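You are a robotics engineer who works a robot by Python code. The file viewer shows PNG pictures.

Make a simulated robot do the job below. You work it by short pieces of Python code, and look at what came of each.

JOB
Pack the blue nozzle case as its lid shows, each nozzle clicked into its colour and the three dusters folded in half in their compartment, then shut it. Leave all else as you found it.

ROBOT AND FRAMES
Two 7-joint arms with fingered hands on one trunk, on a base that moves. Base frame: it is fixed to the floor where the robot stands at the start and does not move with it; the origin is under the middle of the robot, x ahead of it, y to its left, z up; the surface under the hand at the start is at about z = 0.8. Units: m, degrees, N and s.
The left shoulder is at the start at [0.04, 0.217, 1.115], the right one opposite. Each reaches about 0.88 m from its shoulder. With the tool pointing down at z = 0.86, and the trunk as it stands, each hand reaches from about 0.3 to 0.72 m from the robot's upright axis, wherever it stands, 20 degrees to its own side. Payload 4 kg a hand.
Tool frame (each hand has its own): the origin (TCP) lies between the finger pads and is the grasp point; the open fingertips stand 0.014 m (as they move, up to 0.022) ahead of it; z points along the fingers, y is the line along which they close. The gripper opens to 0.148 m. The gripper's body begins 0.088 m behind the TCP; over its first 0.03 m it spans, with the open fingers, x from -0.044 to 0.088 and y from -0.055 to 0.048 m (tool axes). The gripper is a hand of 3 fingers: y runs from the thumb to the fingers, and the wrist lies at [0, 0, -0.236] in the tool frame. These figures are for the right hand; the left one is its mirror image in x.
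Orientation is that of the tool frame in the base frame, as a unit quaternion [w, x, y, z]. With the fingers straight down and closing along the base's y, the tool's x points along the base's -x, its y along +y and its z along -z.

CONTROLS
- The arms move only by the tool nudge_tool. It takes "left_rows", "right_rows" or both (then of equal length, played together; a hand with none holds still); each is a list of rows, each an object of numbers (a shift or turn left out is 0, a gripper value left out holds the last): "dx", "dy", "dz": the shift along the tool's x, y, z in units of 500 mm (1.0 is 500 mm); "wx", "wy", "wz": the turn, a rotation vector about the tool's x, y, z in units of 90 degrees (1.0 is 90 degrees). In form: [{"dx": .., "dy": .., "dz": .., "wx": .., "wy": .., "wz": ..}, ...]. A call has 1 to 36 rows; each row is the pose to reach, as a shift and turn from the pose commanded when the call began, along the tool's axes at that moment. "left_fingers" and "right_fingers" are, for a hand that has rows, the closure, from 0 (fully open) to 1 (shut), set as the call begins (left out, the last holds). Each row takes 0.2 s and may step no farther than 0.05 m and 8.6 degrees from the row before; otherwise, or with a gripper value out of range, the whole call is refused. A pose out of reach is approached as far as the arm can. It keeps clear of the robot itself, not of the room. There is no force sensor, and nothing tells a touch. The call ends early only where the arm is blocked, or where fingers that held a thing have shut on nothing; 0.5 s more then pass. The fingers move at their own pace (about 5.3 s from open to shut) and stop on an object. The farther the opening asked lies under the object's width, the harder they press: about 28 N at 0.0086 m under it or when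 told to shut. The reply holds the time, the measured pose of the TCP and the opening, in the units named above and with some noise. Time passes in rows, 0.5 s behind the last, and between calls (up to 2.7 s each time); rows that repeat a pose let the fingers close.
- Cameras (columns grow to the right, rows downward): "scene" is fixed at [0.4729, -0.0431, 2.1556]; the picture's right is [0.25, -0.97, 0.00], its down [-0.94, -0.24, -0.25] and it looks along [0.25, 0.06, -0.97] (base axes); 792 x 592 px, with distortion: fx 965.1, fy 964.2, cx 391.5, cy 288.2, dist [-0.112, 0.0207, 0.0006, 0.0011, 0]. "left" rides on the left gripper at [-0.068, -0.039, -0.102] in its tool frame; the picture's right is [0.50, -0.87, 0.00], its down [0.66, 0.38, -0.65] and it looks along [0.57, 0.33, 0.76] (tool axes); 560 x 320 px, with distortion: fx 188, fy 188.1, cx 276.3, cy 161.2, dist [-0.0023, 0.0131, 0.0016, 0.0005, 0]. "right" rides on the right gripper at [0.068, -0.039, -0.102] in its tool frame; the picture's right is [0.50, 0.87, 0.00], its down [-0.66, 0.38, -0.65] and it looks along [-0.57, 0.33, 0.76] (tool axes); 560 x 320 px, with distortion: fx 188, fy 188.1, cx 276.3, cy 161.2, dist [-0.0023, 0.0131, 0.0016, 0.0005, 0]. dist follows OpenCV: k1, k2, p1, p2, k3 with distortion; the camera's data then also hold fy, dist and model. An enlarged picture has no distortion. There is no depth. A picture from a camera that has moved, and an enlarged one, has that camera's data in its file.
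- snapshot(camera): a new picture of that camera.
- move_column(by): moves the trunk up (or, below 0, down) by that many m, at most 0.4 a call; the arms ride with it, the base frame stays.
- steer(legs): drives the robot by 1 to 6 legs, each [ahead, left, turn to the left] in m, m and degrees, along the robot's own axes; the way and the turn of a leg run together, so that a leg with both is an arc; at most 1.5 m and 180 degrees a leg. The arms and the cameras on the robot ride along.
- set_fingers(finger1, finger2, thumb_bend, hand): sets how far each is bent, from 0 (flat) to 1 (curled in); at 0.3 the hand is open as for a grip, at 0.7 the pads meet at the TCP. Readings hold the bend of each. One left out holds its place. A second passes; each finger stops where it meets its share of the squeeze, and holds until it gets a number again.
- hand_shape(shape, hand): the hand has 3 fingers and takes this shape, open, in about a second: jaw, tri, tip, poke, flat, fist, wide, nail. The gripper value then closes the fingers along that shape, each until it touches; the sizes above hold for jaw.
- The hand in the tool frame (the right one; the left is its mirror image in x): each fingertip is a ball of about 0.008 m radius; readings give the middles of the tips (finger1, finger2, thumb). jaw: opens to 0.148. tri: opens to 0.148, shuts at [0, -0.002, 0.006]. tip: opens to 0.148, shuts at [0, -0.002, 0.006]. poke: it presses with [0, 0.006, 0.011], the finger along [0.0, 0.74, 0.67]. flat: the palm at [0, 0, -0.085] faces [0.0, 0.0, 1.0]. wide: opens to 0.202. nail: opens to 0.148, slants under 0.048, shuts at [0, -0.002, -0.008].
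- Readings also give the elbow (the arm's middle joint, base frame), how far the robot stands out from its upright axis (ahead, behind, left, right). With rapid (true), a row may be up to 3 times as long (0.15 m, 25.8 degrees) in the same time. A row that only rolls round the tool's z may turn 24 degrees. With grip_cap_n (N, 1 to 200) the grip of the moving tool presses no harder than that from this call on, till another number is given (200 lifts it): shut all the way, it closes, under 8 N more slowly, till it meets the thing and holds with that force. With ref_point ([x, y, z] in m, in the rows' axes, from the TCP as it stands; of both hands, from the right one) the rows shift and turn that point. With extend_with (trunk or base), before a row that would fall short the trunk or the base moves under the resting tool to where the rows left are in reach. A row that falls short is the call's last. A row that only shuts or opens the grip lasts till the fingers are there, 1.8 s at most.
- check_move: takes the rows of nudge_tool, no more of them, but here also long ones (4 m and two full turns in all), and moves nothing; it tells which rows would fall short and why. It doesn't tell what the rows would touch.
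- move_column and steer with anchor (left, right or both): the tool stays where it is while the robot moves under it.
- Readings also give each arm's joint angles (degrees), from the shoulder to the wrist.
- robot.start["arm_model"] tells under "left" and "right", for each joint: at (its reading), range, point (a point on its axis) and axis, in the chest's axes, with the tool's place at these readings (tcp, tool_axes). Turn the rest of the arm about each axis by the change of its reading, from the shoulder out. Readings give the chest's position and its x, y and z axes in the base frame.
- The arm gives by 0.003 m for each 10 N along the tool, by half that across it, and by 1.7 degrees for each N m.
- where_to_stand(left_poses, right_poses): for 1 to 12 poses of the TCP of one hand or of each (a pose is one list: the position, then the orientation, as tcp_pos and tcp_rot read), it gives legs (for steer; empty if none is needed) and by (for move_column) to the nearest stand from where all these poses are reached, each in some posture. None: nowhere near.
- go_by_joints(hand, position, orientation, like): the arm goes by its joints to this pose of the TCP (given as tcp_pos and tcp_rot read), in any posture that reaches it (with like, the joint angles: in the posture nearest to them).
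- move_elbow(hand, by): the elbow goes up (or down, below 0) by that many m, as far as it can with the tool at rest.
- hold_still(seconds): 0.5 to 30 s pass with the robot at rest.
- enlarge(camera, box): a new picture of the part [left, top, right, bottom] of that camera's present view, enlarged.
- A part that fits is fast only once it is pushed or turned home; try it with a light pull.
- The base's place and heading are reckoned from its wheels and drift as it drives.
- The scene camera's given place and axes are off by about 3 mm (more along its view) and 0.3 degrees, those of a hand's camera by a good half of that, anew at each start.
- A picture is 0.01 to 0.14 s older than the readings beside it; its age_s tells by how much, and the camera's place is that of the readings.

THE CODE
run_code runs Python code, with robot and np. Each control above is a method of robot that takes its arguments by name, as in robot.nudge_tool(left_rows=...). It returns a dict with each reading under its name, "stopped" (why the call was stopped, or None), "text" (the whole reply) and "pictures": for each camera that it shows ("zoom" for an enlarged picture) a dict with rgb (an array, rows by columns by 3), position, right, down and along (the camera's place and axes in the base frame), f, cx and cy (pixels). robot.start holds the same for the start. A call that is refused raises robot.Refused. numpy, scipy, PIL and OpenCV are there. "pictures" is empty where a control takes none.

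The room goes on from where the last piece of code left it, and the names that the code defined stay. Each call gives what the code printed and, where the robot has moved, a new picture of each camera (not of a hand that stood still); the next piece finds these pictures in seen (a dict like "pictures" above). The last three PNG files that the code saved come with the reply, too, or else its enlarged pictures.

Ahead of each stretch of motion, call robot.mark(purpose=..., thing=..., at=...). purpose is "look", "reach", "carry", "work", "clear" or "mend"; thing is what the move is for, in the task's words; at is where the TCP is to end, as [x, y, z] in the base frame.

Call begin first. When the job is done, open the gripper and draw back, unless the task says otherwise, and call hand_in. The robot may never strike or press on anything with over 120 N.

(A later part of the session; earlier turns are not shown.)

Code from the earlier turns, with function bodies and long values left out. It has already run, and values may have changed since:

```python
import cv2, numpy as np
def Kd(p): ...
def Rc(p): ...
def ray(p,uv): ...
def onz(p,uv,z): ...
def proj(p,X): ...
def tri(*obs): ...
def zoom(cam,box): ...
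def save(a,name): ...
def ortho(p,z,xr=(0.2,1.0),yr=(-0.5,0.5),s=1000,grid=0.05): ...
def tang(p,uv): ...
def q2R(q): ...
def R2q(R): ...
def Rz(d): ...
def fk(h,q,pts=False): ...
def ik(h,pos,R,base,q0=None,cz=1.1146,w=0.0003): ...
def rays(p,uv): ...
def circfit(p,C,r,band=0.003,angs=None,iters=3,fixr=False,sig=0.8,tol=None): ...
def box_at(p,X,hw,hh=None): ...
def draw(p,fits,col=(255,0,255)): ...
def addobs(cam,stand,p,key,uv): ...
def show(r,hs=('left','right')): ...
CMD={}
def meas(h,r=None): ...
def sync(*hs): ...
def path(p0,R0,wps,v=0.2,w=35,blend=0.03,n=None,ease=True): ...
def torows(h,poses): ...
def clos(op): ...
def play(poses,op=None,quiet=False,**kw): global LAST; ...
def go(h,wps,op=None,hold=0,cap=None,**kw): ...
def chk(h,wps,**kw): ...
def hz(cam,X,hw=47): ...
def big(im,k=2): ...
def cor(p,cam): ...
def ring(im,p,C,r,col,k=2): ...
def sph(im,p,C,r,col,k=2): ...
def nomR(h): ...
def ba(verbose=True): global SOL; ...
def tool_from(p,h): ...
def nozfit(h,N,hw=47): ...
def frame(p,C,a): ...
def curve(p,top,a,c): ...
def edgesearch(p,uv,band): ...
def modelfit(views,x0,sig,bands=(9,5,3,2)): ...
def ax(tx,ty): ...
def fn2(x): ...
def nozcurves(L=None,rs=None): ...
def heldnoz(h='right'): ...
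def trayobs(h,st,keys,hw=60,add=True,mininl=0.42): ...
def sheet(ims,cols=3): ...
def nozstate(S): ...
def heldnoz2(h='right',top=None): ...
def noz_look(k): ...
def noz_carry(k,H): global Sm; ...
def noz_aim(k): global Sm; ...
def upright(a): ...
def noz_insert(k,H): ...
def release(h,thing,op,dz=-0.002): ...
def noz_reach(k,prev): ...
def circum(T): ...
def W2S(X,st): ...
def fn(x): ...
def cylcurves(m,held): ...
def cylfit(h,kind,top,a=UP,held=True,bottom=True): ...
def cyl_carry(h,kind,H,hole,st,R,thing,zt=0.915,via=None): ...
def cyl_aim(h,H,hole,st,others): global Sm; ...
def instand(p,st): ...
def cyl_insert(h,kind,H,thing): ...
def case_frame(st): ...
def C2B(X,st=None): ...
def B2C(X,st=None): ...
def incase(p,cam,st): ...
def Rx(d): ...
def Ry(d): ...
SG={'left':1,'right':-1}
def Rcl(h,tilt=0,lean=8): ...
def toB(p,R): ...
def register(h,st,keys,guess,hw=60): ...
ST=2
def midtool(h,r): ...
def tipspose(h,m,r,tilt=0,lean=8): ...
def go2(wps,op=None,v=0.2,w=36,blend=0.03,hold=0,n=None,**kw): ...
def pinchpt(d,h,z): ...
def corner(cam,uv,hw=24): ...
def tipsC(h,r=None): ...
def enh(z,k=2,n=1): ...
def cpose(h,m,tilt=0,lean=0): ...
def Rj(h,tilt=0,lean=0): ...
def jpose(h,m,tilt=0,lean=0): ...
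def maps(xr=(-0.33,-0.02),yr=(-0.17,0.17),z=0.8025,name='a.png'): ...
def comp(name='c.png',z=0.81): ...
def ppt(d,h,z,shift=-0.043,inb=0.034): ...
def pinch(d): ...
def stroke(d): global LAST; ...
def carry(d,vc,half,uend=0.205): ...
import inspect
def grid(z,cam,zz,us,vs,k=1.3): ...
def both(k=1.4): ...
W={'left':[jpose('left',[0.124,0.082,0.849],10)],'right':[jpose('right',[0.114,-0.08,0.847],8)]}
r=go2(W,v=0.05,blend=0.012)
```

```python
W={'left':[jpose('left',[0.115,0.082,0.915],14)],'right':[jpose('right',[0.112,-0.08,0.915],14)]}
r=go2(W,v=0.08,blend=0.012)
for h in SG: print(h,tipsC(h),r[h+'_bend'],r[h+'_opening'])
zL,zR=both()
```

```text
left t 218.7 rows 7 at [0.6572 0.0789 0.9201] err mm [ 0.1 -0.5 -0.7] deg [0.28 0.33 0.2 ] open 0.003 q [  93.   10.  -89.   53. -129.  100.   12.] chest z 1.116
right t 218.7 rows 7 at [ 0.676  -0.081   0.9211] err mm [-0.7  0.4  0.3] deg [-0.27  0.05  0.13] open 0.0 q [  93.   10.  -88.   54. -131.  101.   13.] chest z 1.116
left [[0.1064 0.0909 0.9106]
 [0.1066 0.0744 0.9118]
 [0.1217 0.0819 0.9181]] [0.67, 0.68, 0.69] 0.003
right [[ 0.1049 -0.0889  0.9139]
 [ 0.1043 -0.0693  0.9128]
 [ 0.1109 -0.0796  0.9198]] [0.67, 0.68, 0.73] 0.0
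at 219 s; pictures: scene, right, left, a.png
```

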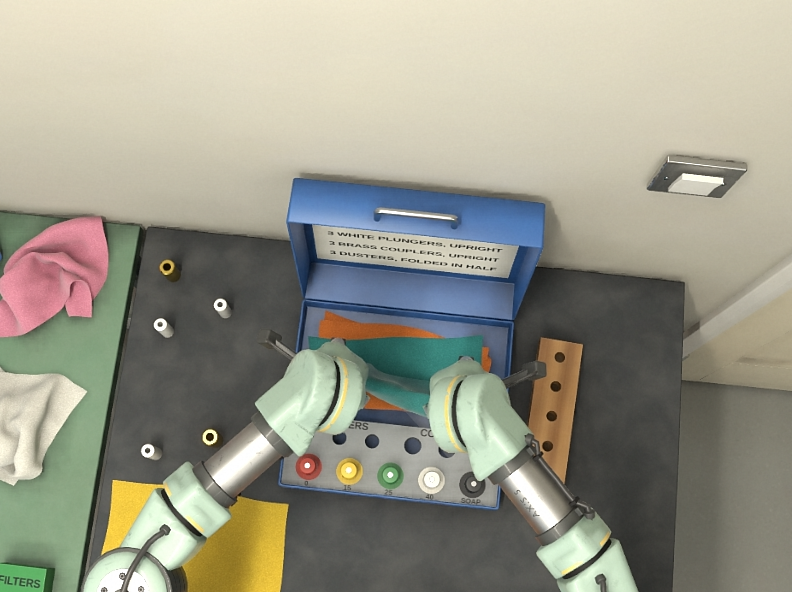

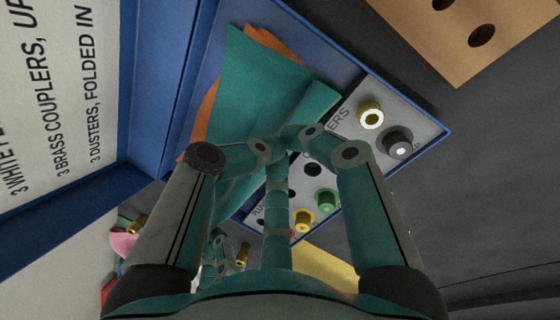

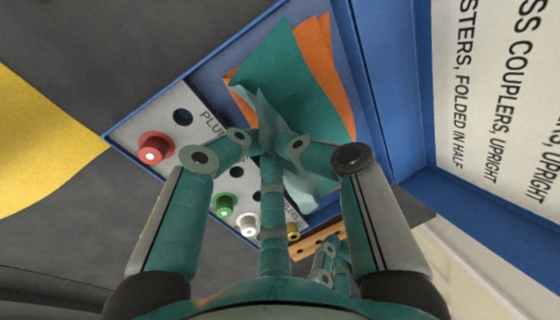

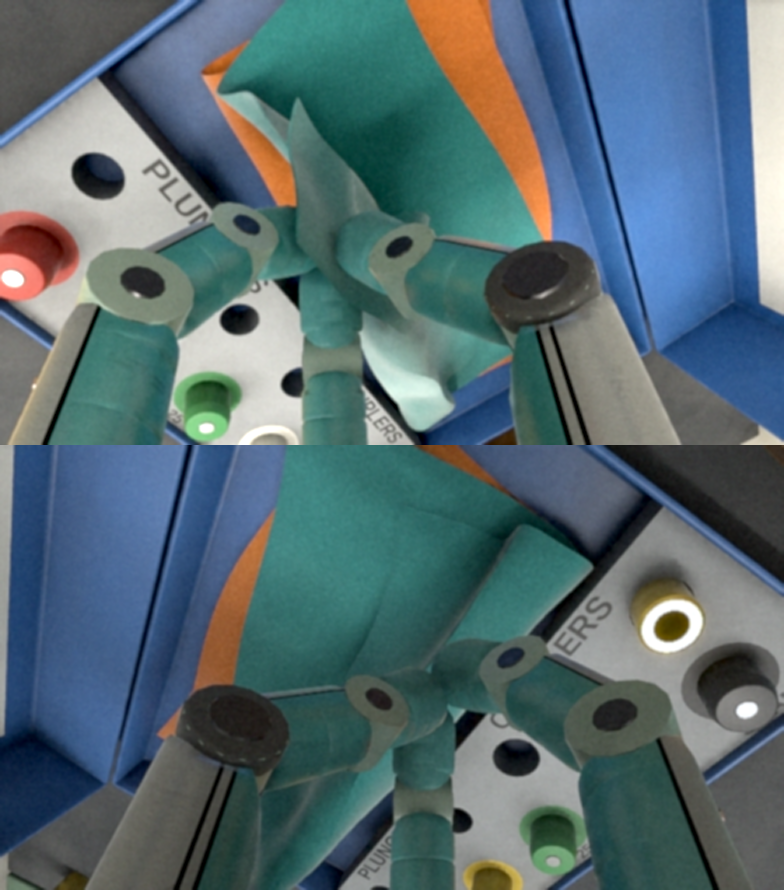

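```python
r=robot.set_fingers(thumb_bend=0.45,hand='right'); LAST=r; print(r['right_bend'],r['right_fingertips'])
zR=zoom('right',[170,10,370,240]); zL=zoom('left',[200,0,400,230]); zS=zoom('scene',[300,300,510,430])
print(zR['rgb'].shape)
save(grid(zR,'right',0.815,[0.1,0.15,0.2],[-0.125,-0.075,-0.025,0.05],k=2.2),'b.png')
save(grid(zL,'left',0.815,[0.1,0.15,0.2],[0.125,0.05,-0.025,-0.1],k=2.2),'a.png')
save(grid(zS,'scene',0.815,[0.1,0.15,0.2],[-0.125,-0.075,-0.025,0.05,0.125]),'c.png')
```

```text
[0.69, 0.69, 0.45] [[0.0091, 0.0053, 0.006], [-0.0093, 0.0053, 0.006], [-0.0006, -0.054, 0.0058]]
(318, 560, 3)
at 220 s; pictures: scene, right, b.png, a.png, c.png
```

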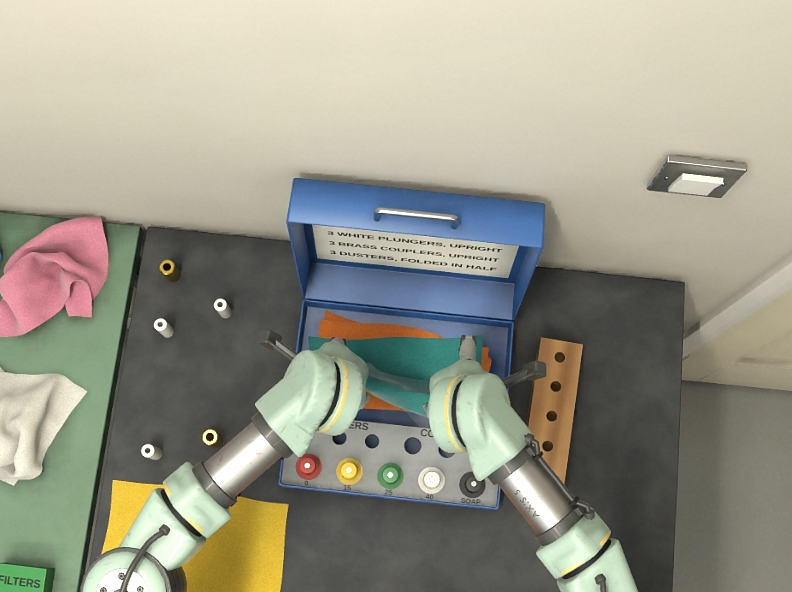

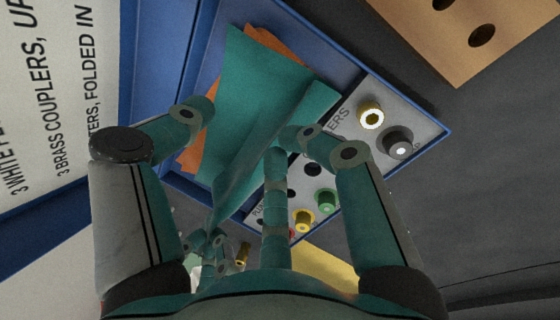

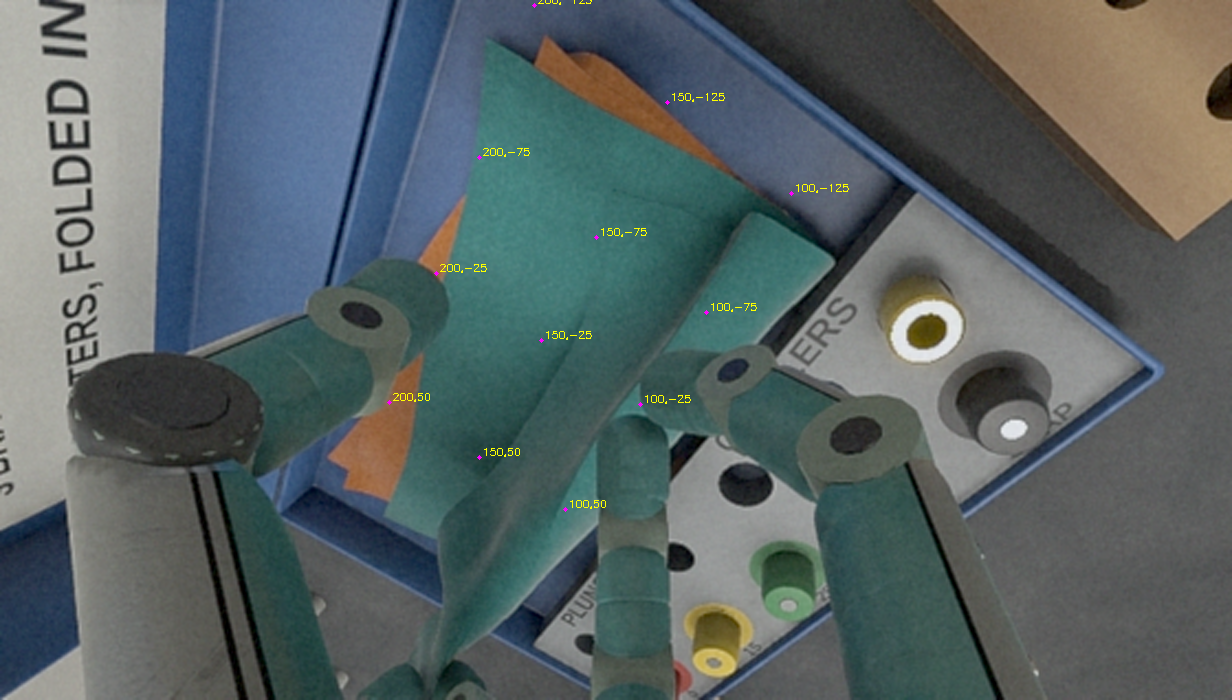

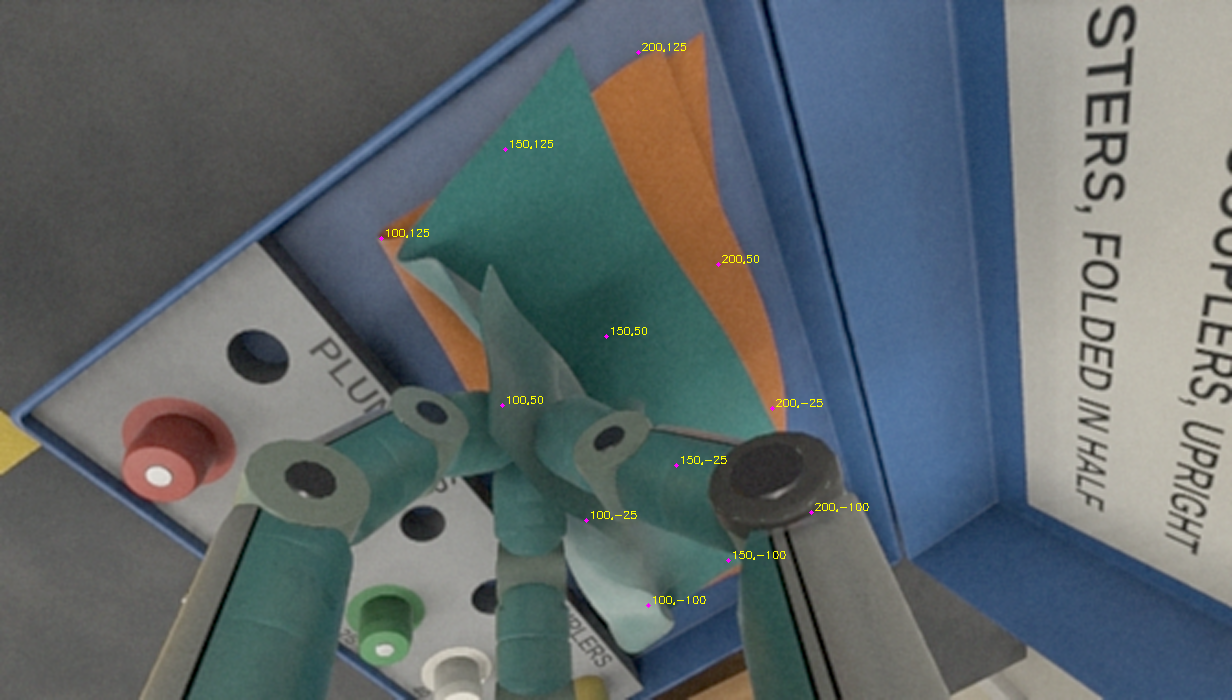

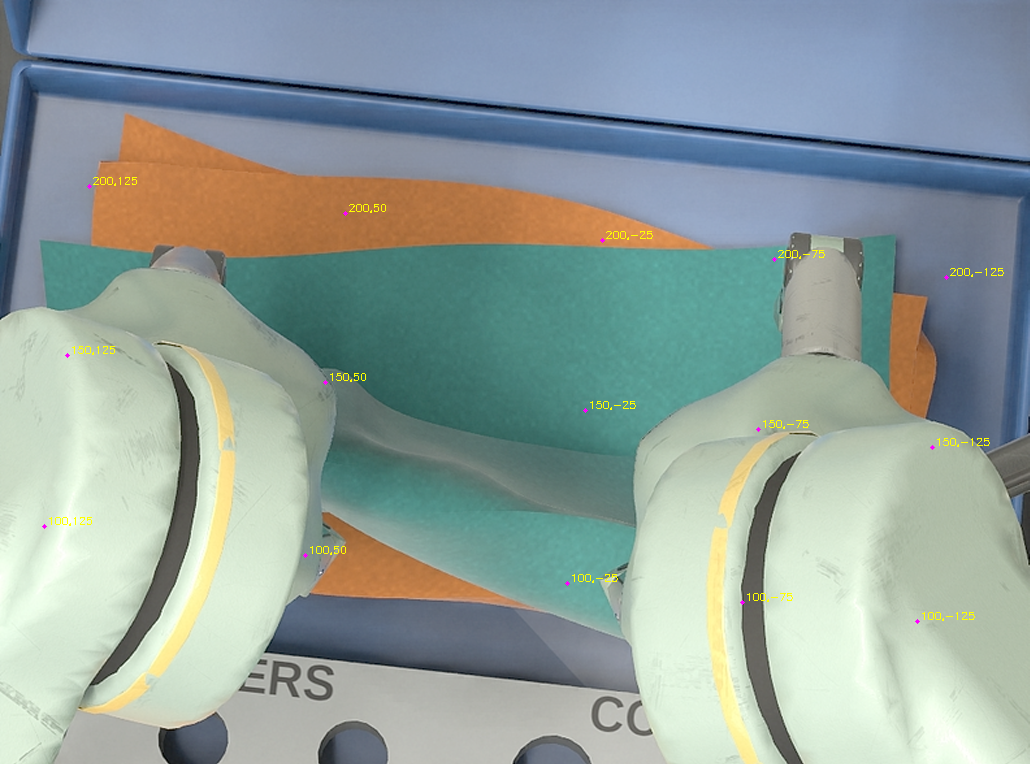

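```python
qR=incase(zR,'right',ST); qL=incase(zL,'left',ST); qS=incase(zS,'scene',0)
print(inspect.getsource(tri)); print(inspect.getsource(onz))
for nm,a,b in [('farcrest',(752,213),(672,622)),('nearcrest',(836,260),(630,653))]:
    print(nm,tri([(qR,np.array(a)/2.2),(qL,np.array(b)/2.2)]))
# crest lines: scene gives u(v); right camera gives the height
def line3(ptsS,ptsR):
    out=[]
    ptsR=np.array(ptsR,float)/2.2
    for s_ in ptsS:
        best=None
        for z in np.arange(0.81,0.93,0.001):
            X=np.ravel(onz(qS,np.array(s_)/1.3,z)); p=np.ravel(proj(qR,X[None]))[:2]
            d=min(np.linalg.norm(p-(a+(b-a)*np.clip((p-a)@(b-a)/((b-a)@(b-a)),0,1))) for a,b in zip(ptsR[:-1],ptsR[1:]))
            if best is None or d<best[0]: best=(d,X)
        out.append(np.r_[best[1],best[0]])
    return np.array(out).round(4)
print(line3([(400,446),(480,472),(550,508),(630,522)],[(745,222),(690,320),(620,400),(540,490),(490,560)]))
print(line3([(340,520),(400,555),(480,585),(560,613),(620,635)],[(836,262),(760,335),(680,430),(590,535),(540,580),(480,630)]))
```

```text
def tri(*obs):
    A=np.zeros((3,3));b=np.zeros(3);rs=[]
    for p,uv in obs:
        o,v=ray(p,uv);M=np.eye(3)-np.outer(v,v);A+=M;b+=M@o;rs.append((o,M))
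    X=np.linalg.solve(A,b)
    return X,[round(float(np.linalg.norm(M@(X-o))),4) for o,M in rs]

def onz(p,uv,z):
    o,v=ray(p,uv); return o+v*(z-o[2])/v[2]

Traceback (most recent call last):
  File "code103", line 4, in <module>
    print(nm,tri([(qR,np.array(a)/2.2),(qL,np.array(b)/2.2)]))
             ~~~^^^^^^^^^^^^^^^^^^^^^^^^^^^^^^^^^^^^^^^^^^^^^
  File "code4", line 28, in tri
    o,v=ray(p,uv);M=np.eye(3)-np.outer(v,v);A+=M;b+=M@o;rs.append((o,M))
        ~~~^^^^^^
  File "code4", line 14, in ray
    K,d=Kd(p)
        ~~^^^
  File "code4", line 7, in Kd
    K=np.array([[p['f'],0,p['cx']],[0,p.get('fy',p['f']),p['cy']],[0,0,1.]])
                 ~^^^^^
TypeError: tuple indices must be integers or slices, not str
at 220 s; pictures: none, as the robot has not moved
```

```python
for nm,a,b in [('farcrest',(752,213),(672,622)),('nearcrest',(836,260),(630,653))]:
    print(nm,tri((qR,np.array(a)/2.2),(qL,np.array(b)/2.2)))
def line3(ptsS,ptsR):
    out=[]
    ptsR=np.array(ptsR,float)/2.2
    for s_ in ptsS:
        best=None
        for z in np.arange(0.81,0.93,0.001):
            X=np.ravel(onz(qS,np.array(s_)/1.3,z)); p=np.ravel(proj(qR,X[None]))[:2]
            d=min(np.linalg.norm(p-(a+(b-a)*np.clip((p-a)@(b-a)/((b-a)@(b-a)),0,1))) for a,b in zip(ptsR[:-1],ptsR[1:]))
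            if best is None or d<best[0]: best=(d,X)
        out.append(np.r_[best[1],best[0]])
    return np.array(out).round(4)
print(line3([(400,446),(480,472),(550,508),(630,522)],[(745,222),(690,320),(620,400),(540,490),(490,560)]))
print(line3([(340,520),(400,555),(480,585),(560,613),(620,635)],[(836,262),(760,335),(680,430),(590,535),(540,580),(480,630)]))
save(big(enh(zoom('right',[240,60,360,170]),1.0),1.3),'a.png')
```

```text
farcrest (array([ 0.1069, -0.114 ,  0.8211]), [0.0008, 0.0008])
nearcrest (array([ 0.076 , -0.1178,  0.8227]), [0.0006, 0.0006])
[[ 0.1219  0.0246  0.889   2.7191]
 [ 0.1186  0.0024  0.88    0.0399]
 [ 0.1144 -0.0176  0.857   0.0746]
 [ 0.1125 -0.04    0.86    0.0821]]
[[ 0.101   0.0387  0.883   0.2507]
 [ 0.095   0.0218  0.871   0.1318]
 [ 0.0904 -0.0007  0.862   0.0688]
 [ 0.0869 -0.0234  0.849   0.0577]
 [ 0.084  -0.0408  0.838   0.1503]]
at 220 s; pictures: a.png
```

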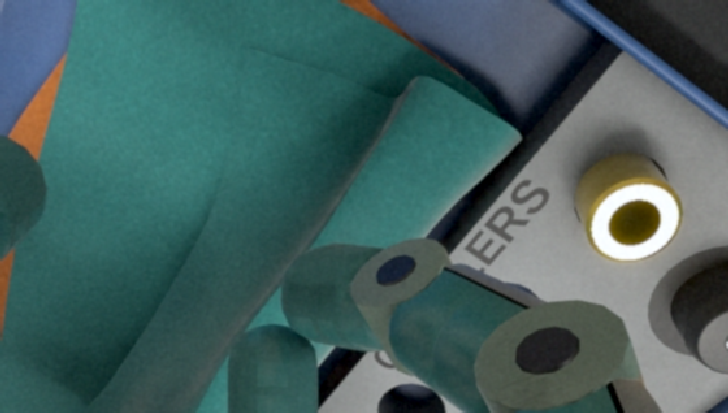

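```python
zz=zoom('right',[240,60,360,170]); q=incase(zz,'right',ST)
for p in [(243,47),(392,95),(225,170),(205,225),(150,310)]: print(p,onz(q,np.array(p)/1.3,0.814).round(4))
r=robot.hand_shape(shape='poke',hand='right'); LAST=r
print(r['text'][:1500]); print(r['right_fingertips'],r['right_bend'])
```

```text
(243, 47) [ 0.1541 -0.0917  0.814 ]
(392, 95) [ 0.1105 -0.1046  0.814 ]
(225, 170) [ 0.1414 -0.057   0.814 ]
(205, 225) [ 0.1382 -0.0367  0.814 ]
(150, 310) [0.1402 0.0052 0.814 ]
time_s: 221.6
left_tcp_pos: [0.6573, 0.0789, 0.9201]
left_tcp_rot: [-0.093, 0.75, -0.65, 0.076]
left_opening: 0.003
left_shape: fingers
left_bend: [0.67, 0.68, 0.69]
left_fingertips: [[-0.0094, 0.0092, 0.0076], [0.0071, 0.0088, 0.0064], [-0.0004, -0.0074, 0.0039]]
left_joint angles: [93.3, 9.9, -89.3, 52.7, -128.8, 99.7, 12.6]
left_elbow: [0.35, 0.202, 1.138]
right_tcp_pos: [0.676, -0.0809, 0.9212]
right_tcp_rot: [-0.09, 0.75, -0.65, 0.081]
right_opening: 0.0
right_shape: poke
right_bend: [0.78, 0.78, 0.93]
right_fingertips: [[0.015, 0.0086, -0.0297], [-0.015, 0.009, -0.0309], [-0.0001, 0.0058, 0.0046]]
right_joint angles: [92.8, 9.5, -87.9, 53.9, -130.6, 100.8, 13.4]
right_elbow: [0.42, -0.29, 1.136]
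trunk travel left (down, up): [-0.287, 0.219]
robot x, y, heading: [-0.0142, -0.0999, 8.0]
stands out: [0.74, 0.28, 0.32, 0.32]
chest position: [-0.0087, -0.1011, 1.116]
chest axes: [[0.9901, 0.1402, -0.0059], [-0.1402, 0.9901, 0.0], [0.0058, 0.0009, 1.0]]
[[0.015, 0.0086, -0.0297], [-0.015, 0.009, -0.0309], [-0.0001, 0.0058, 0.0046]] [0.78, 0.78, 0.93]
at 222 s; pictures: scene, right, 547_zoom.png
```

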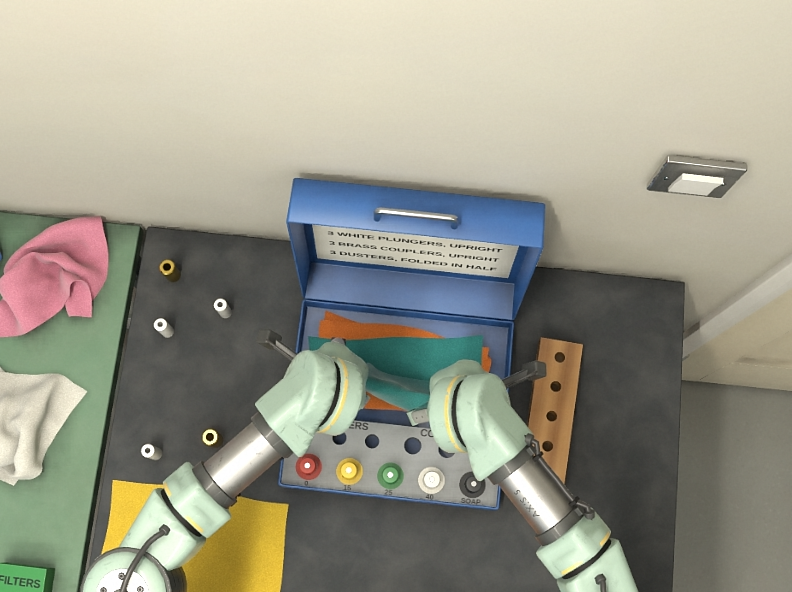

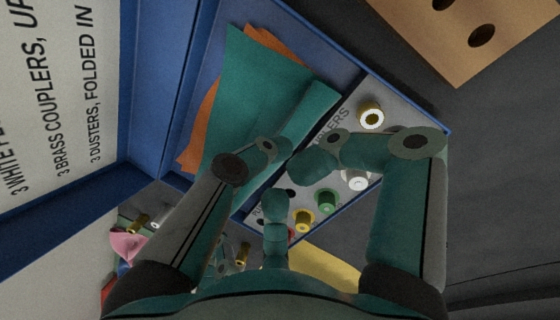

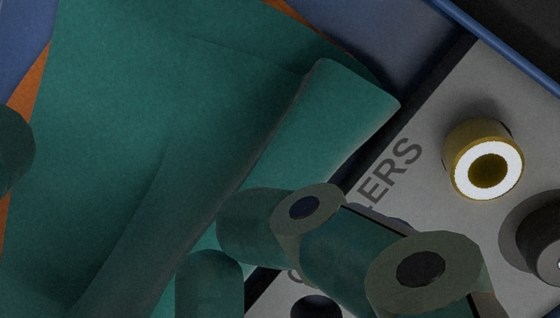

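```python
pic=seen['right']; p,R=meas('right')
d=np.array([0.866,0.5,0]); nrm=np.array([0.5,-0.866,0])
for uv in [(337,138),(415,143)]:
    o,v=ray(pic,np.array(uv,float)); o=R.T@(o-p); v=R.T@v
    t=(0.009-o@nrm)/(v@nrm); X=o+t*v-0.009*nrm; print(X.round(4))
for uv in [(268,146),(228,168)]:
    o,v=ray(pic,np.array(uv,float)); o=R.T@(o-p); v=R.T@v
    t=(0.009-o[0])/v[0]; X=o+t*v; print('thumb',X.round(4))
```

```text
[ 0.0341  0.0197 -0.026 ]
[ 0.0544  0.0314 -0.0468]
thumb [ 0.009  -0.0107 -0.0129]
thumb [ 0.009  -0.0294 -0.042 ]
at 222 s; pictures: none, as the robot has not moved
```

```python
def kpose(h,m,tilt=0,lean=0):
    R=Rj(h,tilt,lean); return toB(np.array(m)-R@np.array([0,0.0058,0.0046]),R)
W={'left':[jpose('left',[0.085,0.084,0.898],13),jpose('left',[0.06,0.087,0.872],12)],'right':[kpose('right',[0.139,-0.082,0.86],14),kpose('right',[0.139,-0.082,0.8205],14)]}
n=10
t=robot.check_move(**{h+'_rows':torows(h,path(*CMD[h],W[h],v=0.1,n=n)) for h in SG})['text']; print(t[:300])
if 'every row' in t:
    r=go2(W,v=0.08,blend=0.015,n=n)
    for h in SG: print(h,tipsC(h),r[h+'_bend'],r[h+'_opening'])
    zR=zoom('right',[120,0,400,240]); zL=zoom('left',[170,0,450,240])
    save(np.vstack([big(enh(zL,1.0),1.0),big(enh(zR,1.0),1.0)]),'a.png')
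```

```text
every row is in reach
left fingertips at the last pose, as now bent (base frame): [[0.593, 0.084, 0.869], [0.595, 0.067, 0.869], [0.609, 0.077, 0.875]]
right fingertips at the last pose, as now bent (base frame): [[0.695, -0.095, 0.853], [0.691, -0.065, 0.854], [0.706, -0.079, 0.82]]
left t 224.9 rows 10 at [0.6012 0.0767 0.8772] err mm [-0.9 -0.  -0.7] deg [0.09 0.29 0.24] open 0.003 q [  89.   18.  -90.   73. -131.  100.   25.] chest z 1.116
right t 224.9 rows 10 at [ 0.709  -0.0784  0.8262] err mm [-0.6  0.4 -0.2] deg [-0.27  0.05  0.13] open 0.0 q [  84.    1.  -87.   32. -129.   88.    6.] chest z 1.116
left [[0.0503 0.0965 0.8679]
 [0.0505 0.08   0.8691]
 [0.0659 0.0875 0.8749]] [0.67, 0.68, 0.69] 0.003
right [[ 0.1261 -0.0985  0.8546]
 [ 0.1265 -0.0647  0.8548]
 [ 0.1447 -0.0814  0.82  ]] [0.78, 0.78, 0.89] 0.0
at 225 s; pictures: scene, right, left, a.png
```

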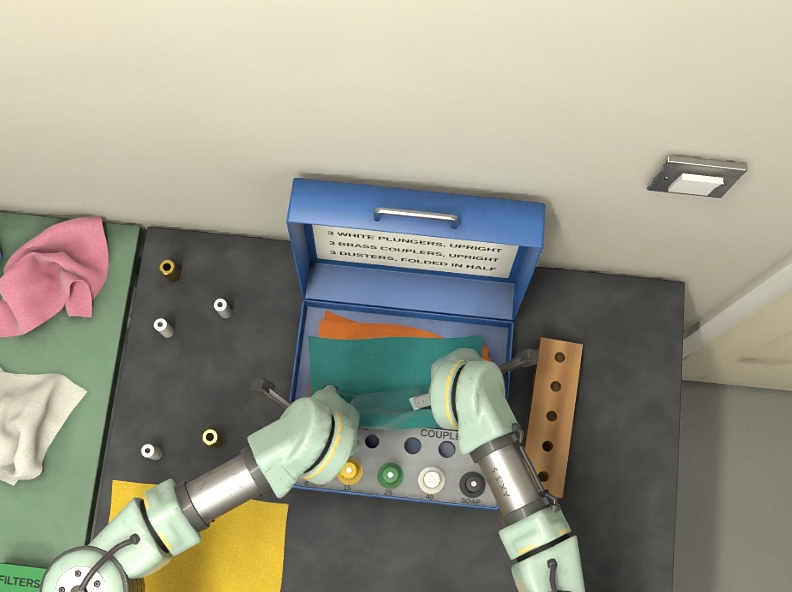

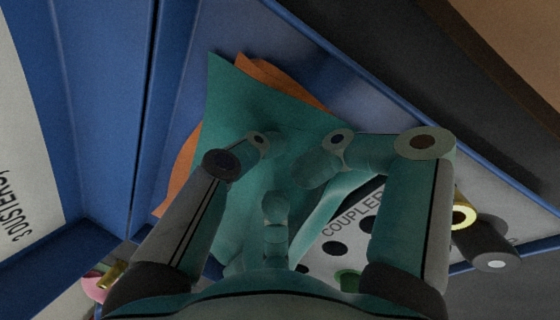

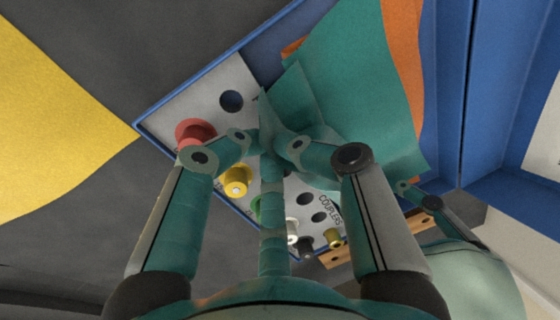

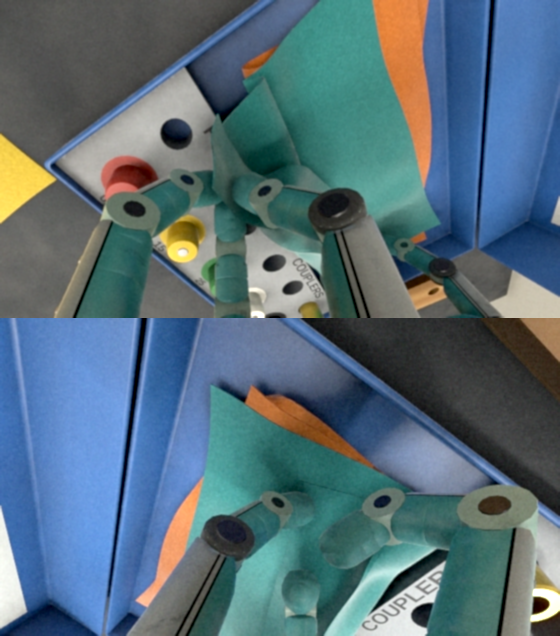

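```python
zR=zoom('right',[200,70,360,210]); zL=zoom('left',[230,30,370,200]); zS=zoom('scene',[300,320,510,450])
save(grid(zR,'right',0.815,[0.125,0.15],[-0.1,-0.05,0],k=2.0),'b.png')
save(grid(zL,'left',0.82,[0.075,0.1,0.125],[0.125,0.075,0.025],k=2.2),'a.png')
save(grid(zS,'scene',0.82,[0.075,0.1,0.125,0.15,0.2],[-0.025,0.025,0.125]),'c.png')
```

```text
at 225 s; pictures: b.png, a.png, c.png
```

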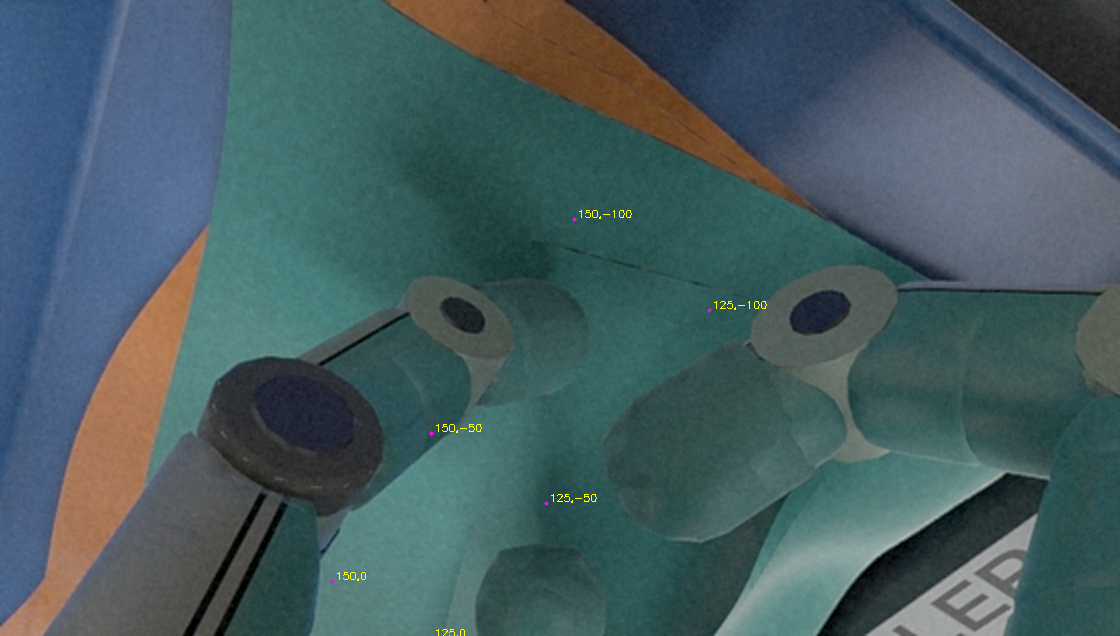

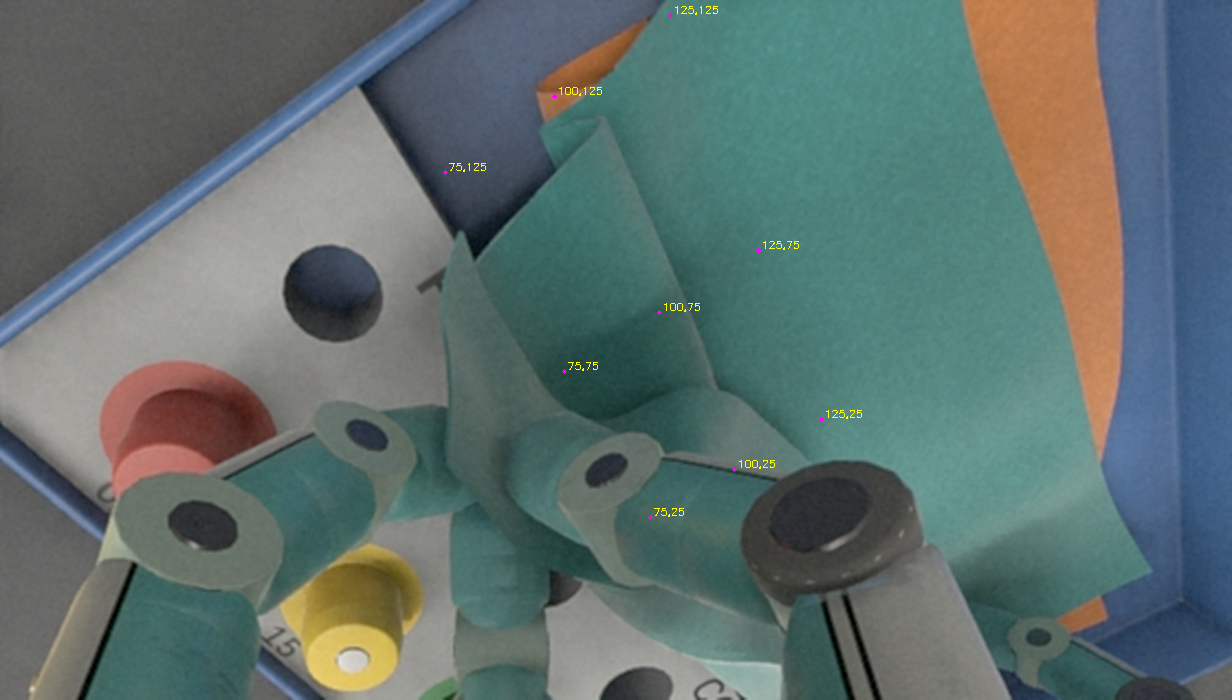

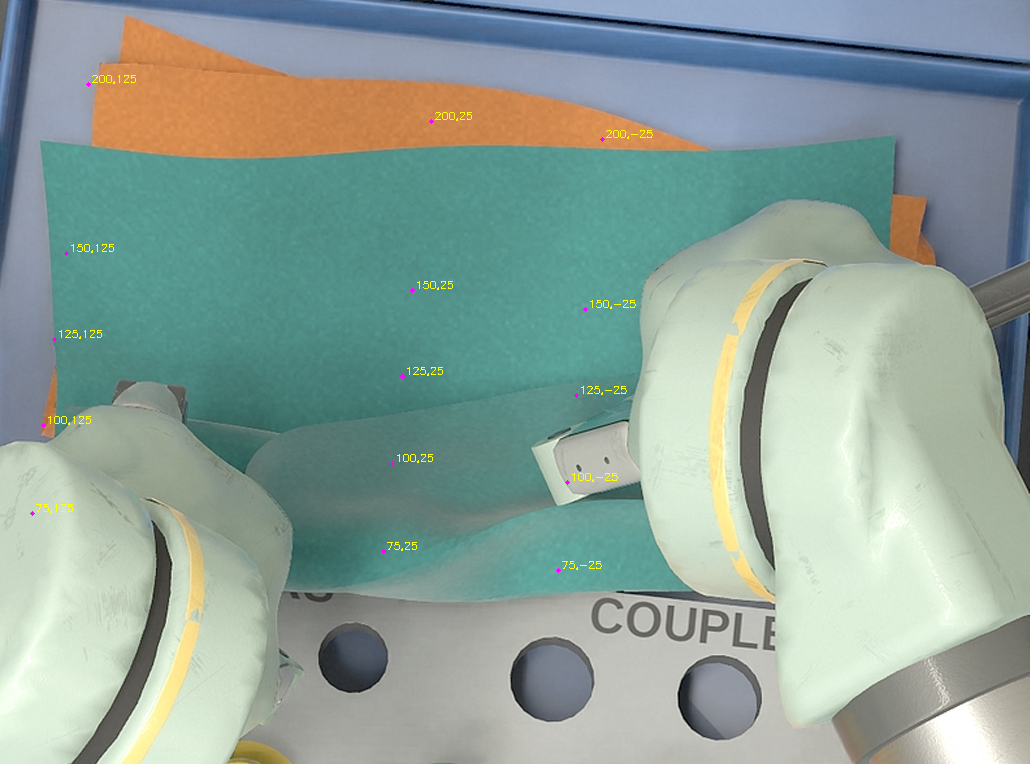

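```python
r=go('left',[jpose('left',[0.028,0.079,0.869],10)],v=0.06)
print(tipsC('left'),r['left_opening'],tipsC('right'))
zL=zoom('left',[230,30,400,200]); zS=zoom('scene',[300,320,510,450])
save(grid(zL,'left',0.82,[0.075,0.1,0.125],[0.125,0.075,0.025],k=2.2),'a.png')
save(grid(zS,'scene',0.82,[0.075,0.1,0.125,0.15,0.2],[-0.025,0.025,0.125]),'c.png')
```

```text
left t 226.4 rows 5 at [0.5709 0.0643 0.8746] err mm [-0.9 -0.1 -0.3] deg [0.23 0.42 0.15] open 0.003 q [  89.   19.  -89.   80. -133.  104.   28.] chest z 1.1154
[[0.0183 0.0885 0.8656]
 [0.0185 0.0719 0.8668]
 [0.034  0.0795 0.872 ]] 0.003 [[ 0.126  -0.0986  0.8547]
 [ 0.1264 -0.0648  0.8549]
 [ 0.1446 -0.0814  0.8201]]
at 226 s; pictures: scene, left, a.png, c.png
```

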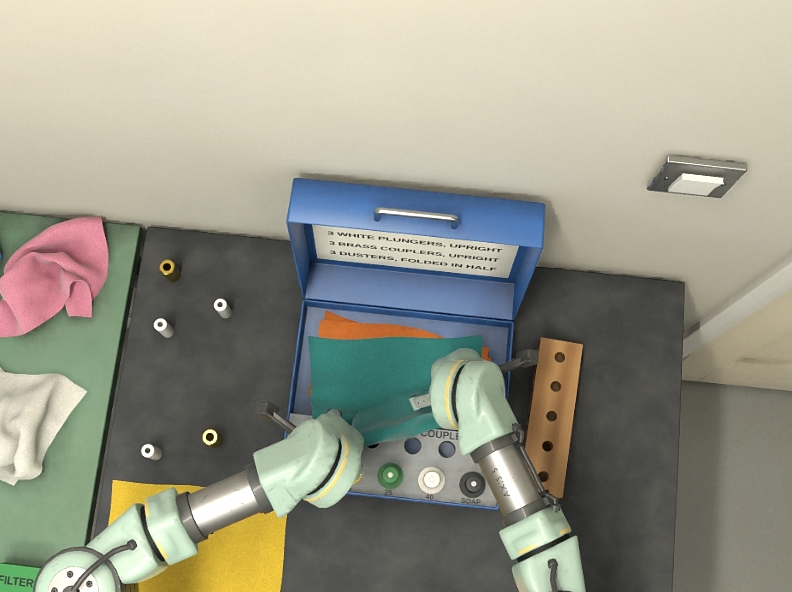

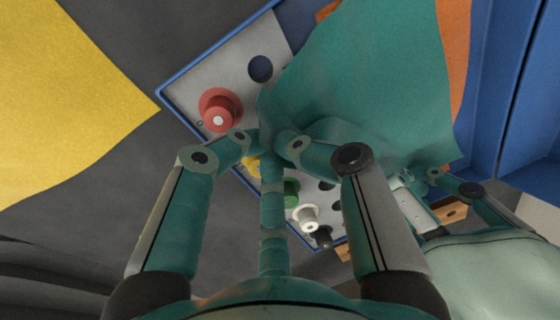

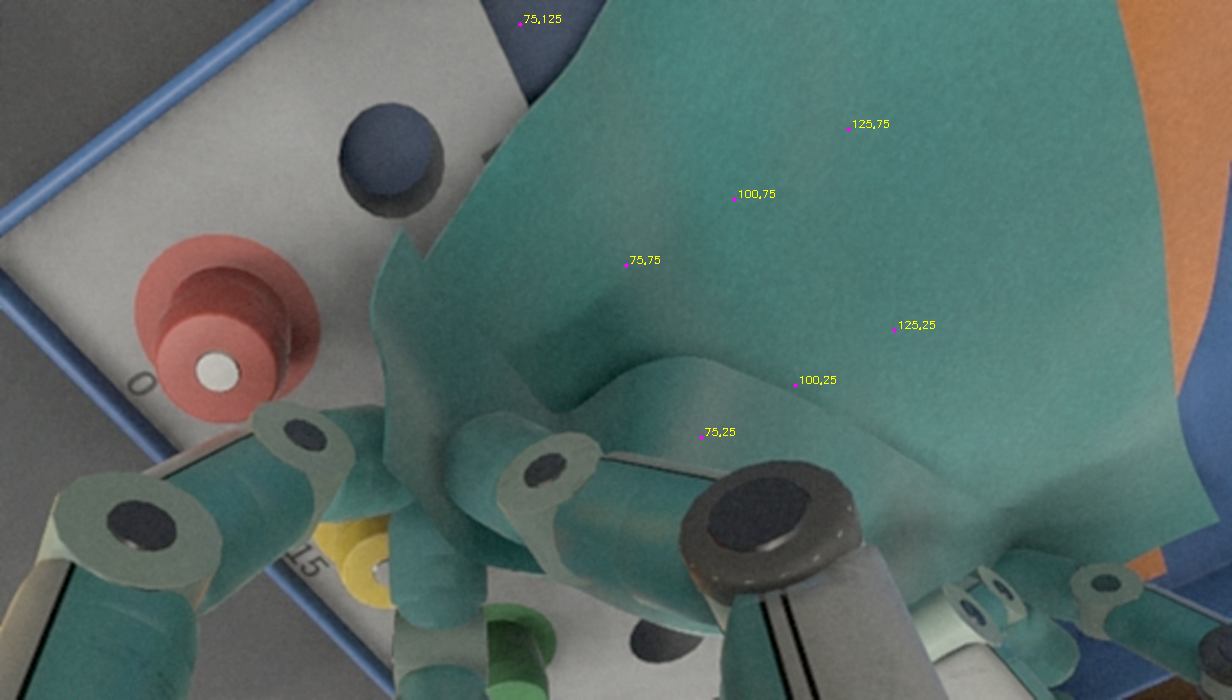

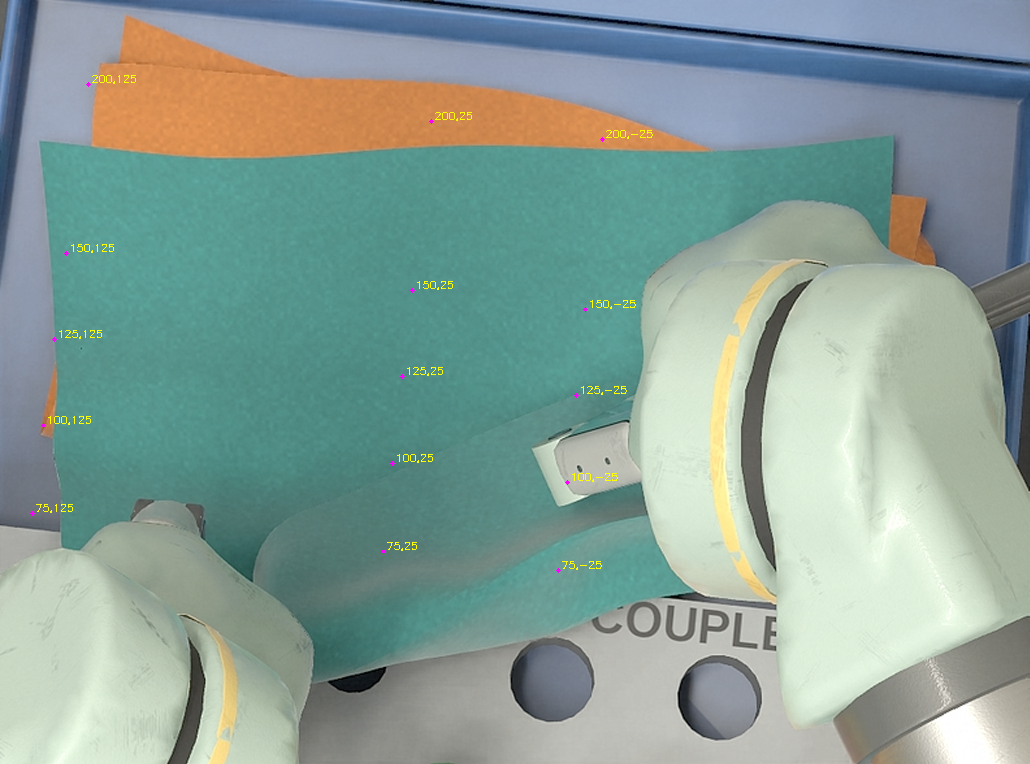

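```python
W={'left':[jpose('left',[0.06,0.083,0.872],12),jpose('left',[0.095,0.09,0.866],15)],'right':[kpose('right',[0.155,-0.086,0.8205],17),kpose('right',[0.170,-0.091,0.8203],20)]}
r=go2(W,v=0.05,blend=0.01)
for h in SG: print(h,tipsC(h),r[h+'_bend'],r[h+'_opening'])
zR=zoom('right',[150,20,380,240]); zL=zoom('left',[210,0,430,230]); zS=zoom('scene',[300,310,510,440])
save(grid(zR,'right',0.815,[0.15,0.2],[-0.1,-0.05,0],k=2.0),'b.png')
save(grid(zL,'left',0.82,[0.075,0.125,0.175],[0.125,0.075,0.025],k=2.0),'a.png')
save(grid(zS,'scene',0.82,[0.075,0.1,0.125,0.15,0.2],[-0.025,0.025,0.125]),'c.png')
```

```text
left t 228.8 rows 9 at [0.6351 0.0838 0.8713] err mm [-1.  -0.8 -0.5] deg [0.21 0.35 0.12] open 0.003 q [  88.   15.  -89.   65. -133.   97.   21.] chest z 1.1154
right t 228.8 rows 9 at [ 0.7416 -0.082   0.8266] err mm [ 0.7  1.5 -0. ] deg [-0.14  0.08  0.19] open 0.0 q [  83.   -2.  -85.   23. -129.   80.    4.] chest z 1.1154
left [[0.0854 0.0988 0.8617]
 [0.0855 0.0823 0.8628]
 [0.1005 0.0898 0.8694]] [0.67, 0.68, 0.69] 0.003
right [[ 0.155  -0.1068  0.8531]
 [ 0.1554 -0.0729  0.8534]
 [ 0.1771 -0.0894  0.8206]] [0.78, 0.78, 0.89] 0.0
at 229 s; pictures: scene, right, left, b.png, a.png, c.png
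```

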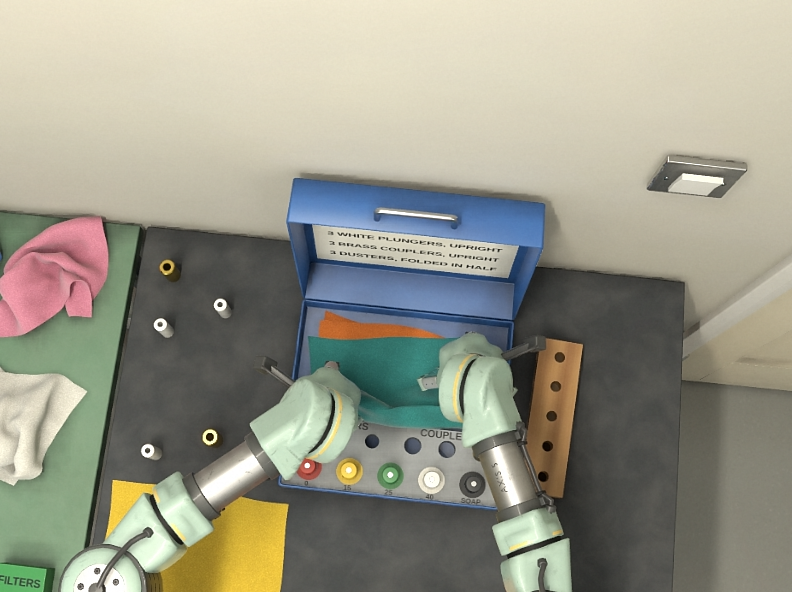

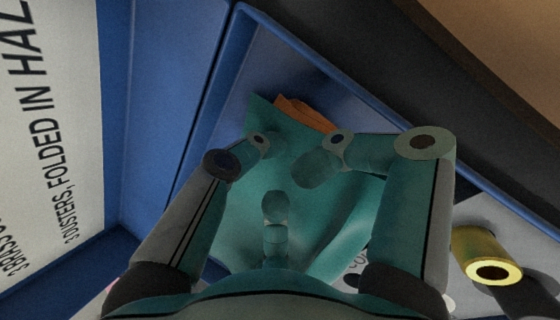

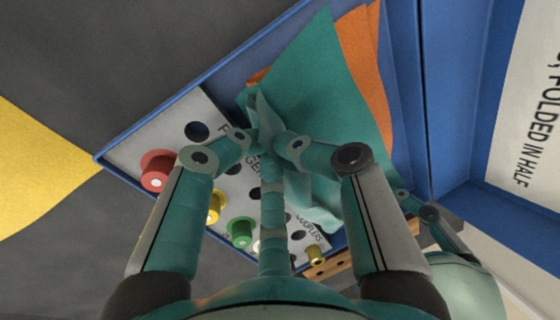

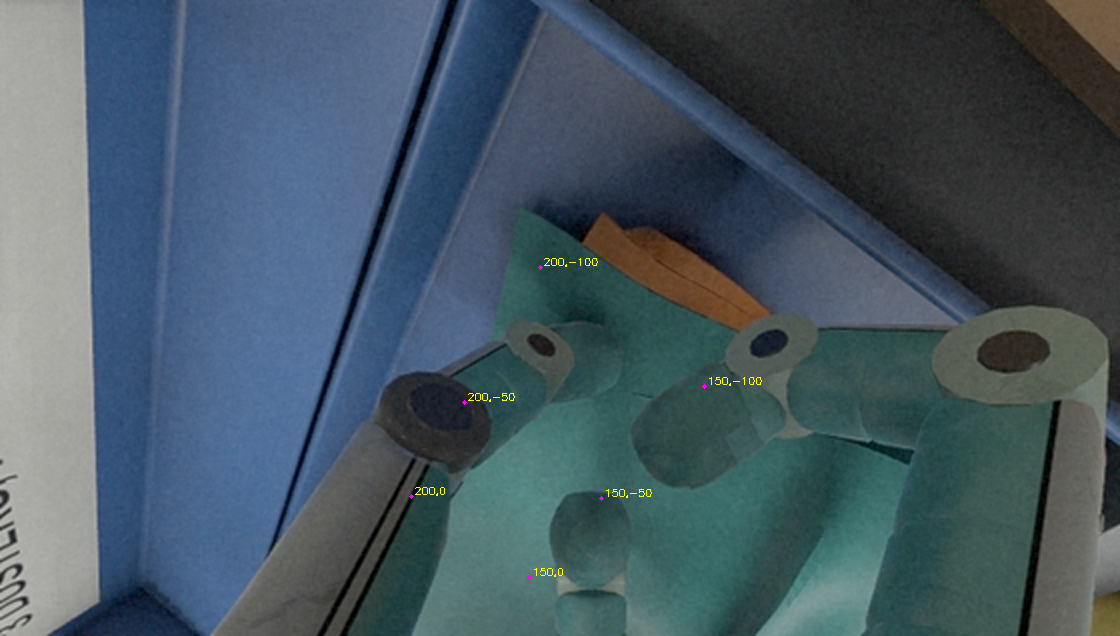

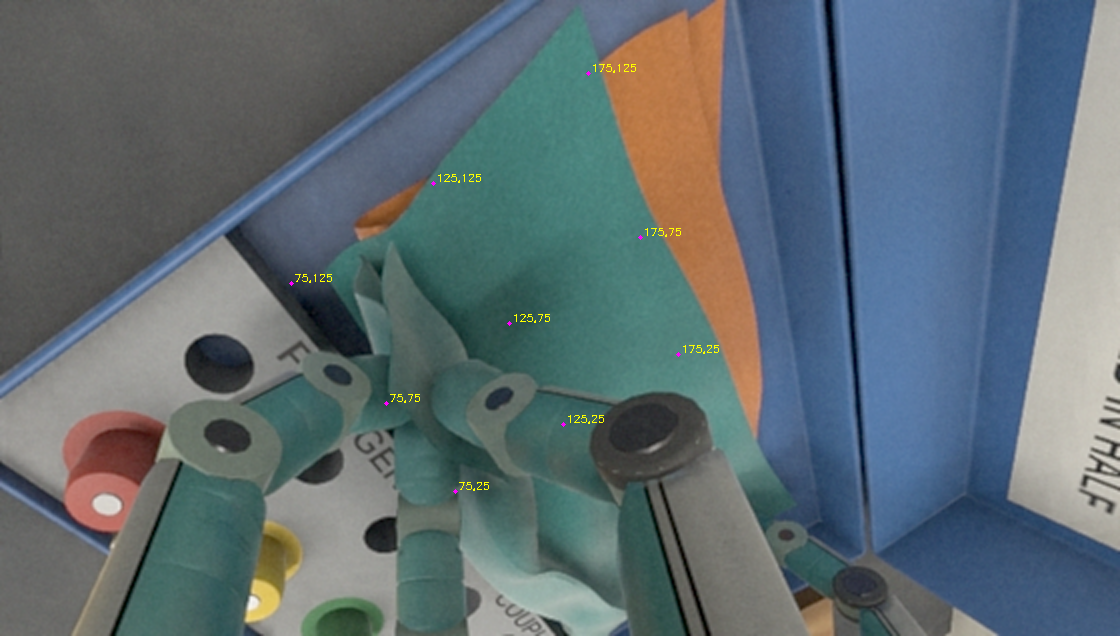

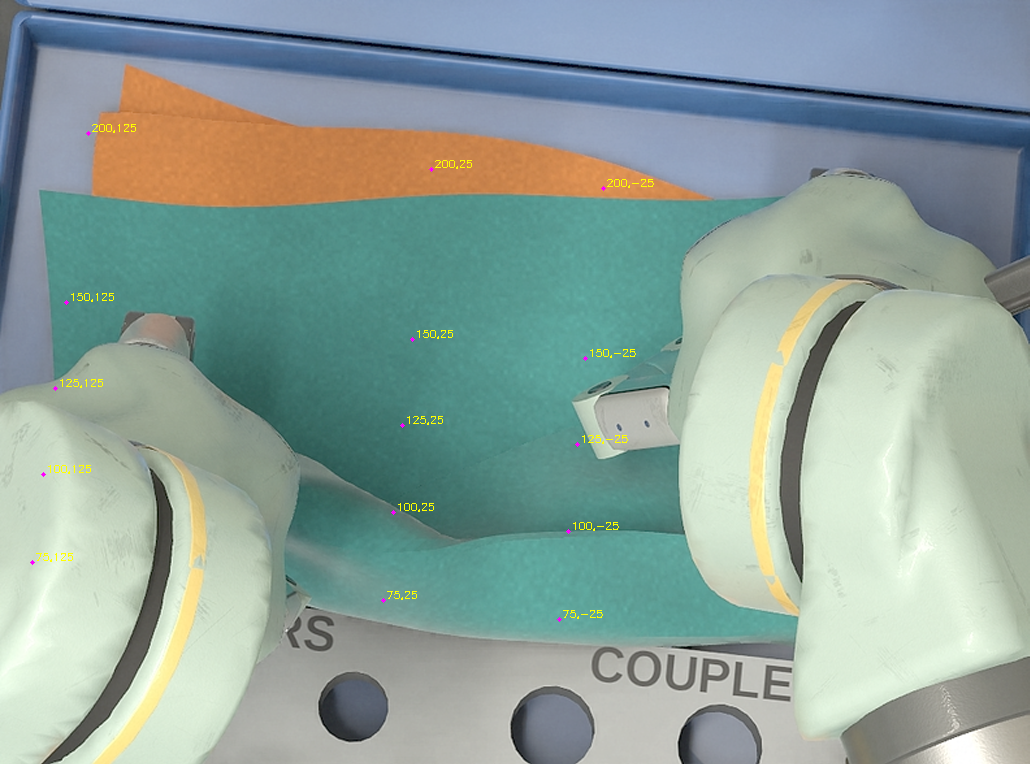

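```python
zR=zoom('right',[215,135,335,275]); q=incase(zR,'right',ST)
im=big(enh(zR,1.0),2.0); save(im,'b.png'); print(zR['rgb'].shape)
save(grid(zR,'right',0.813,[0.1,0.125,0.15,0.175],[-0.1,-0.075,-0.05,-0.025,0,0.025],k=2.0),'a.png')
```

```text
(318, 560, 3)
at 229 s; pictures: b.png, a.png
```

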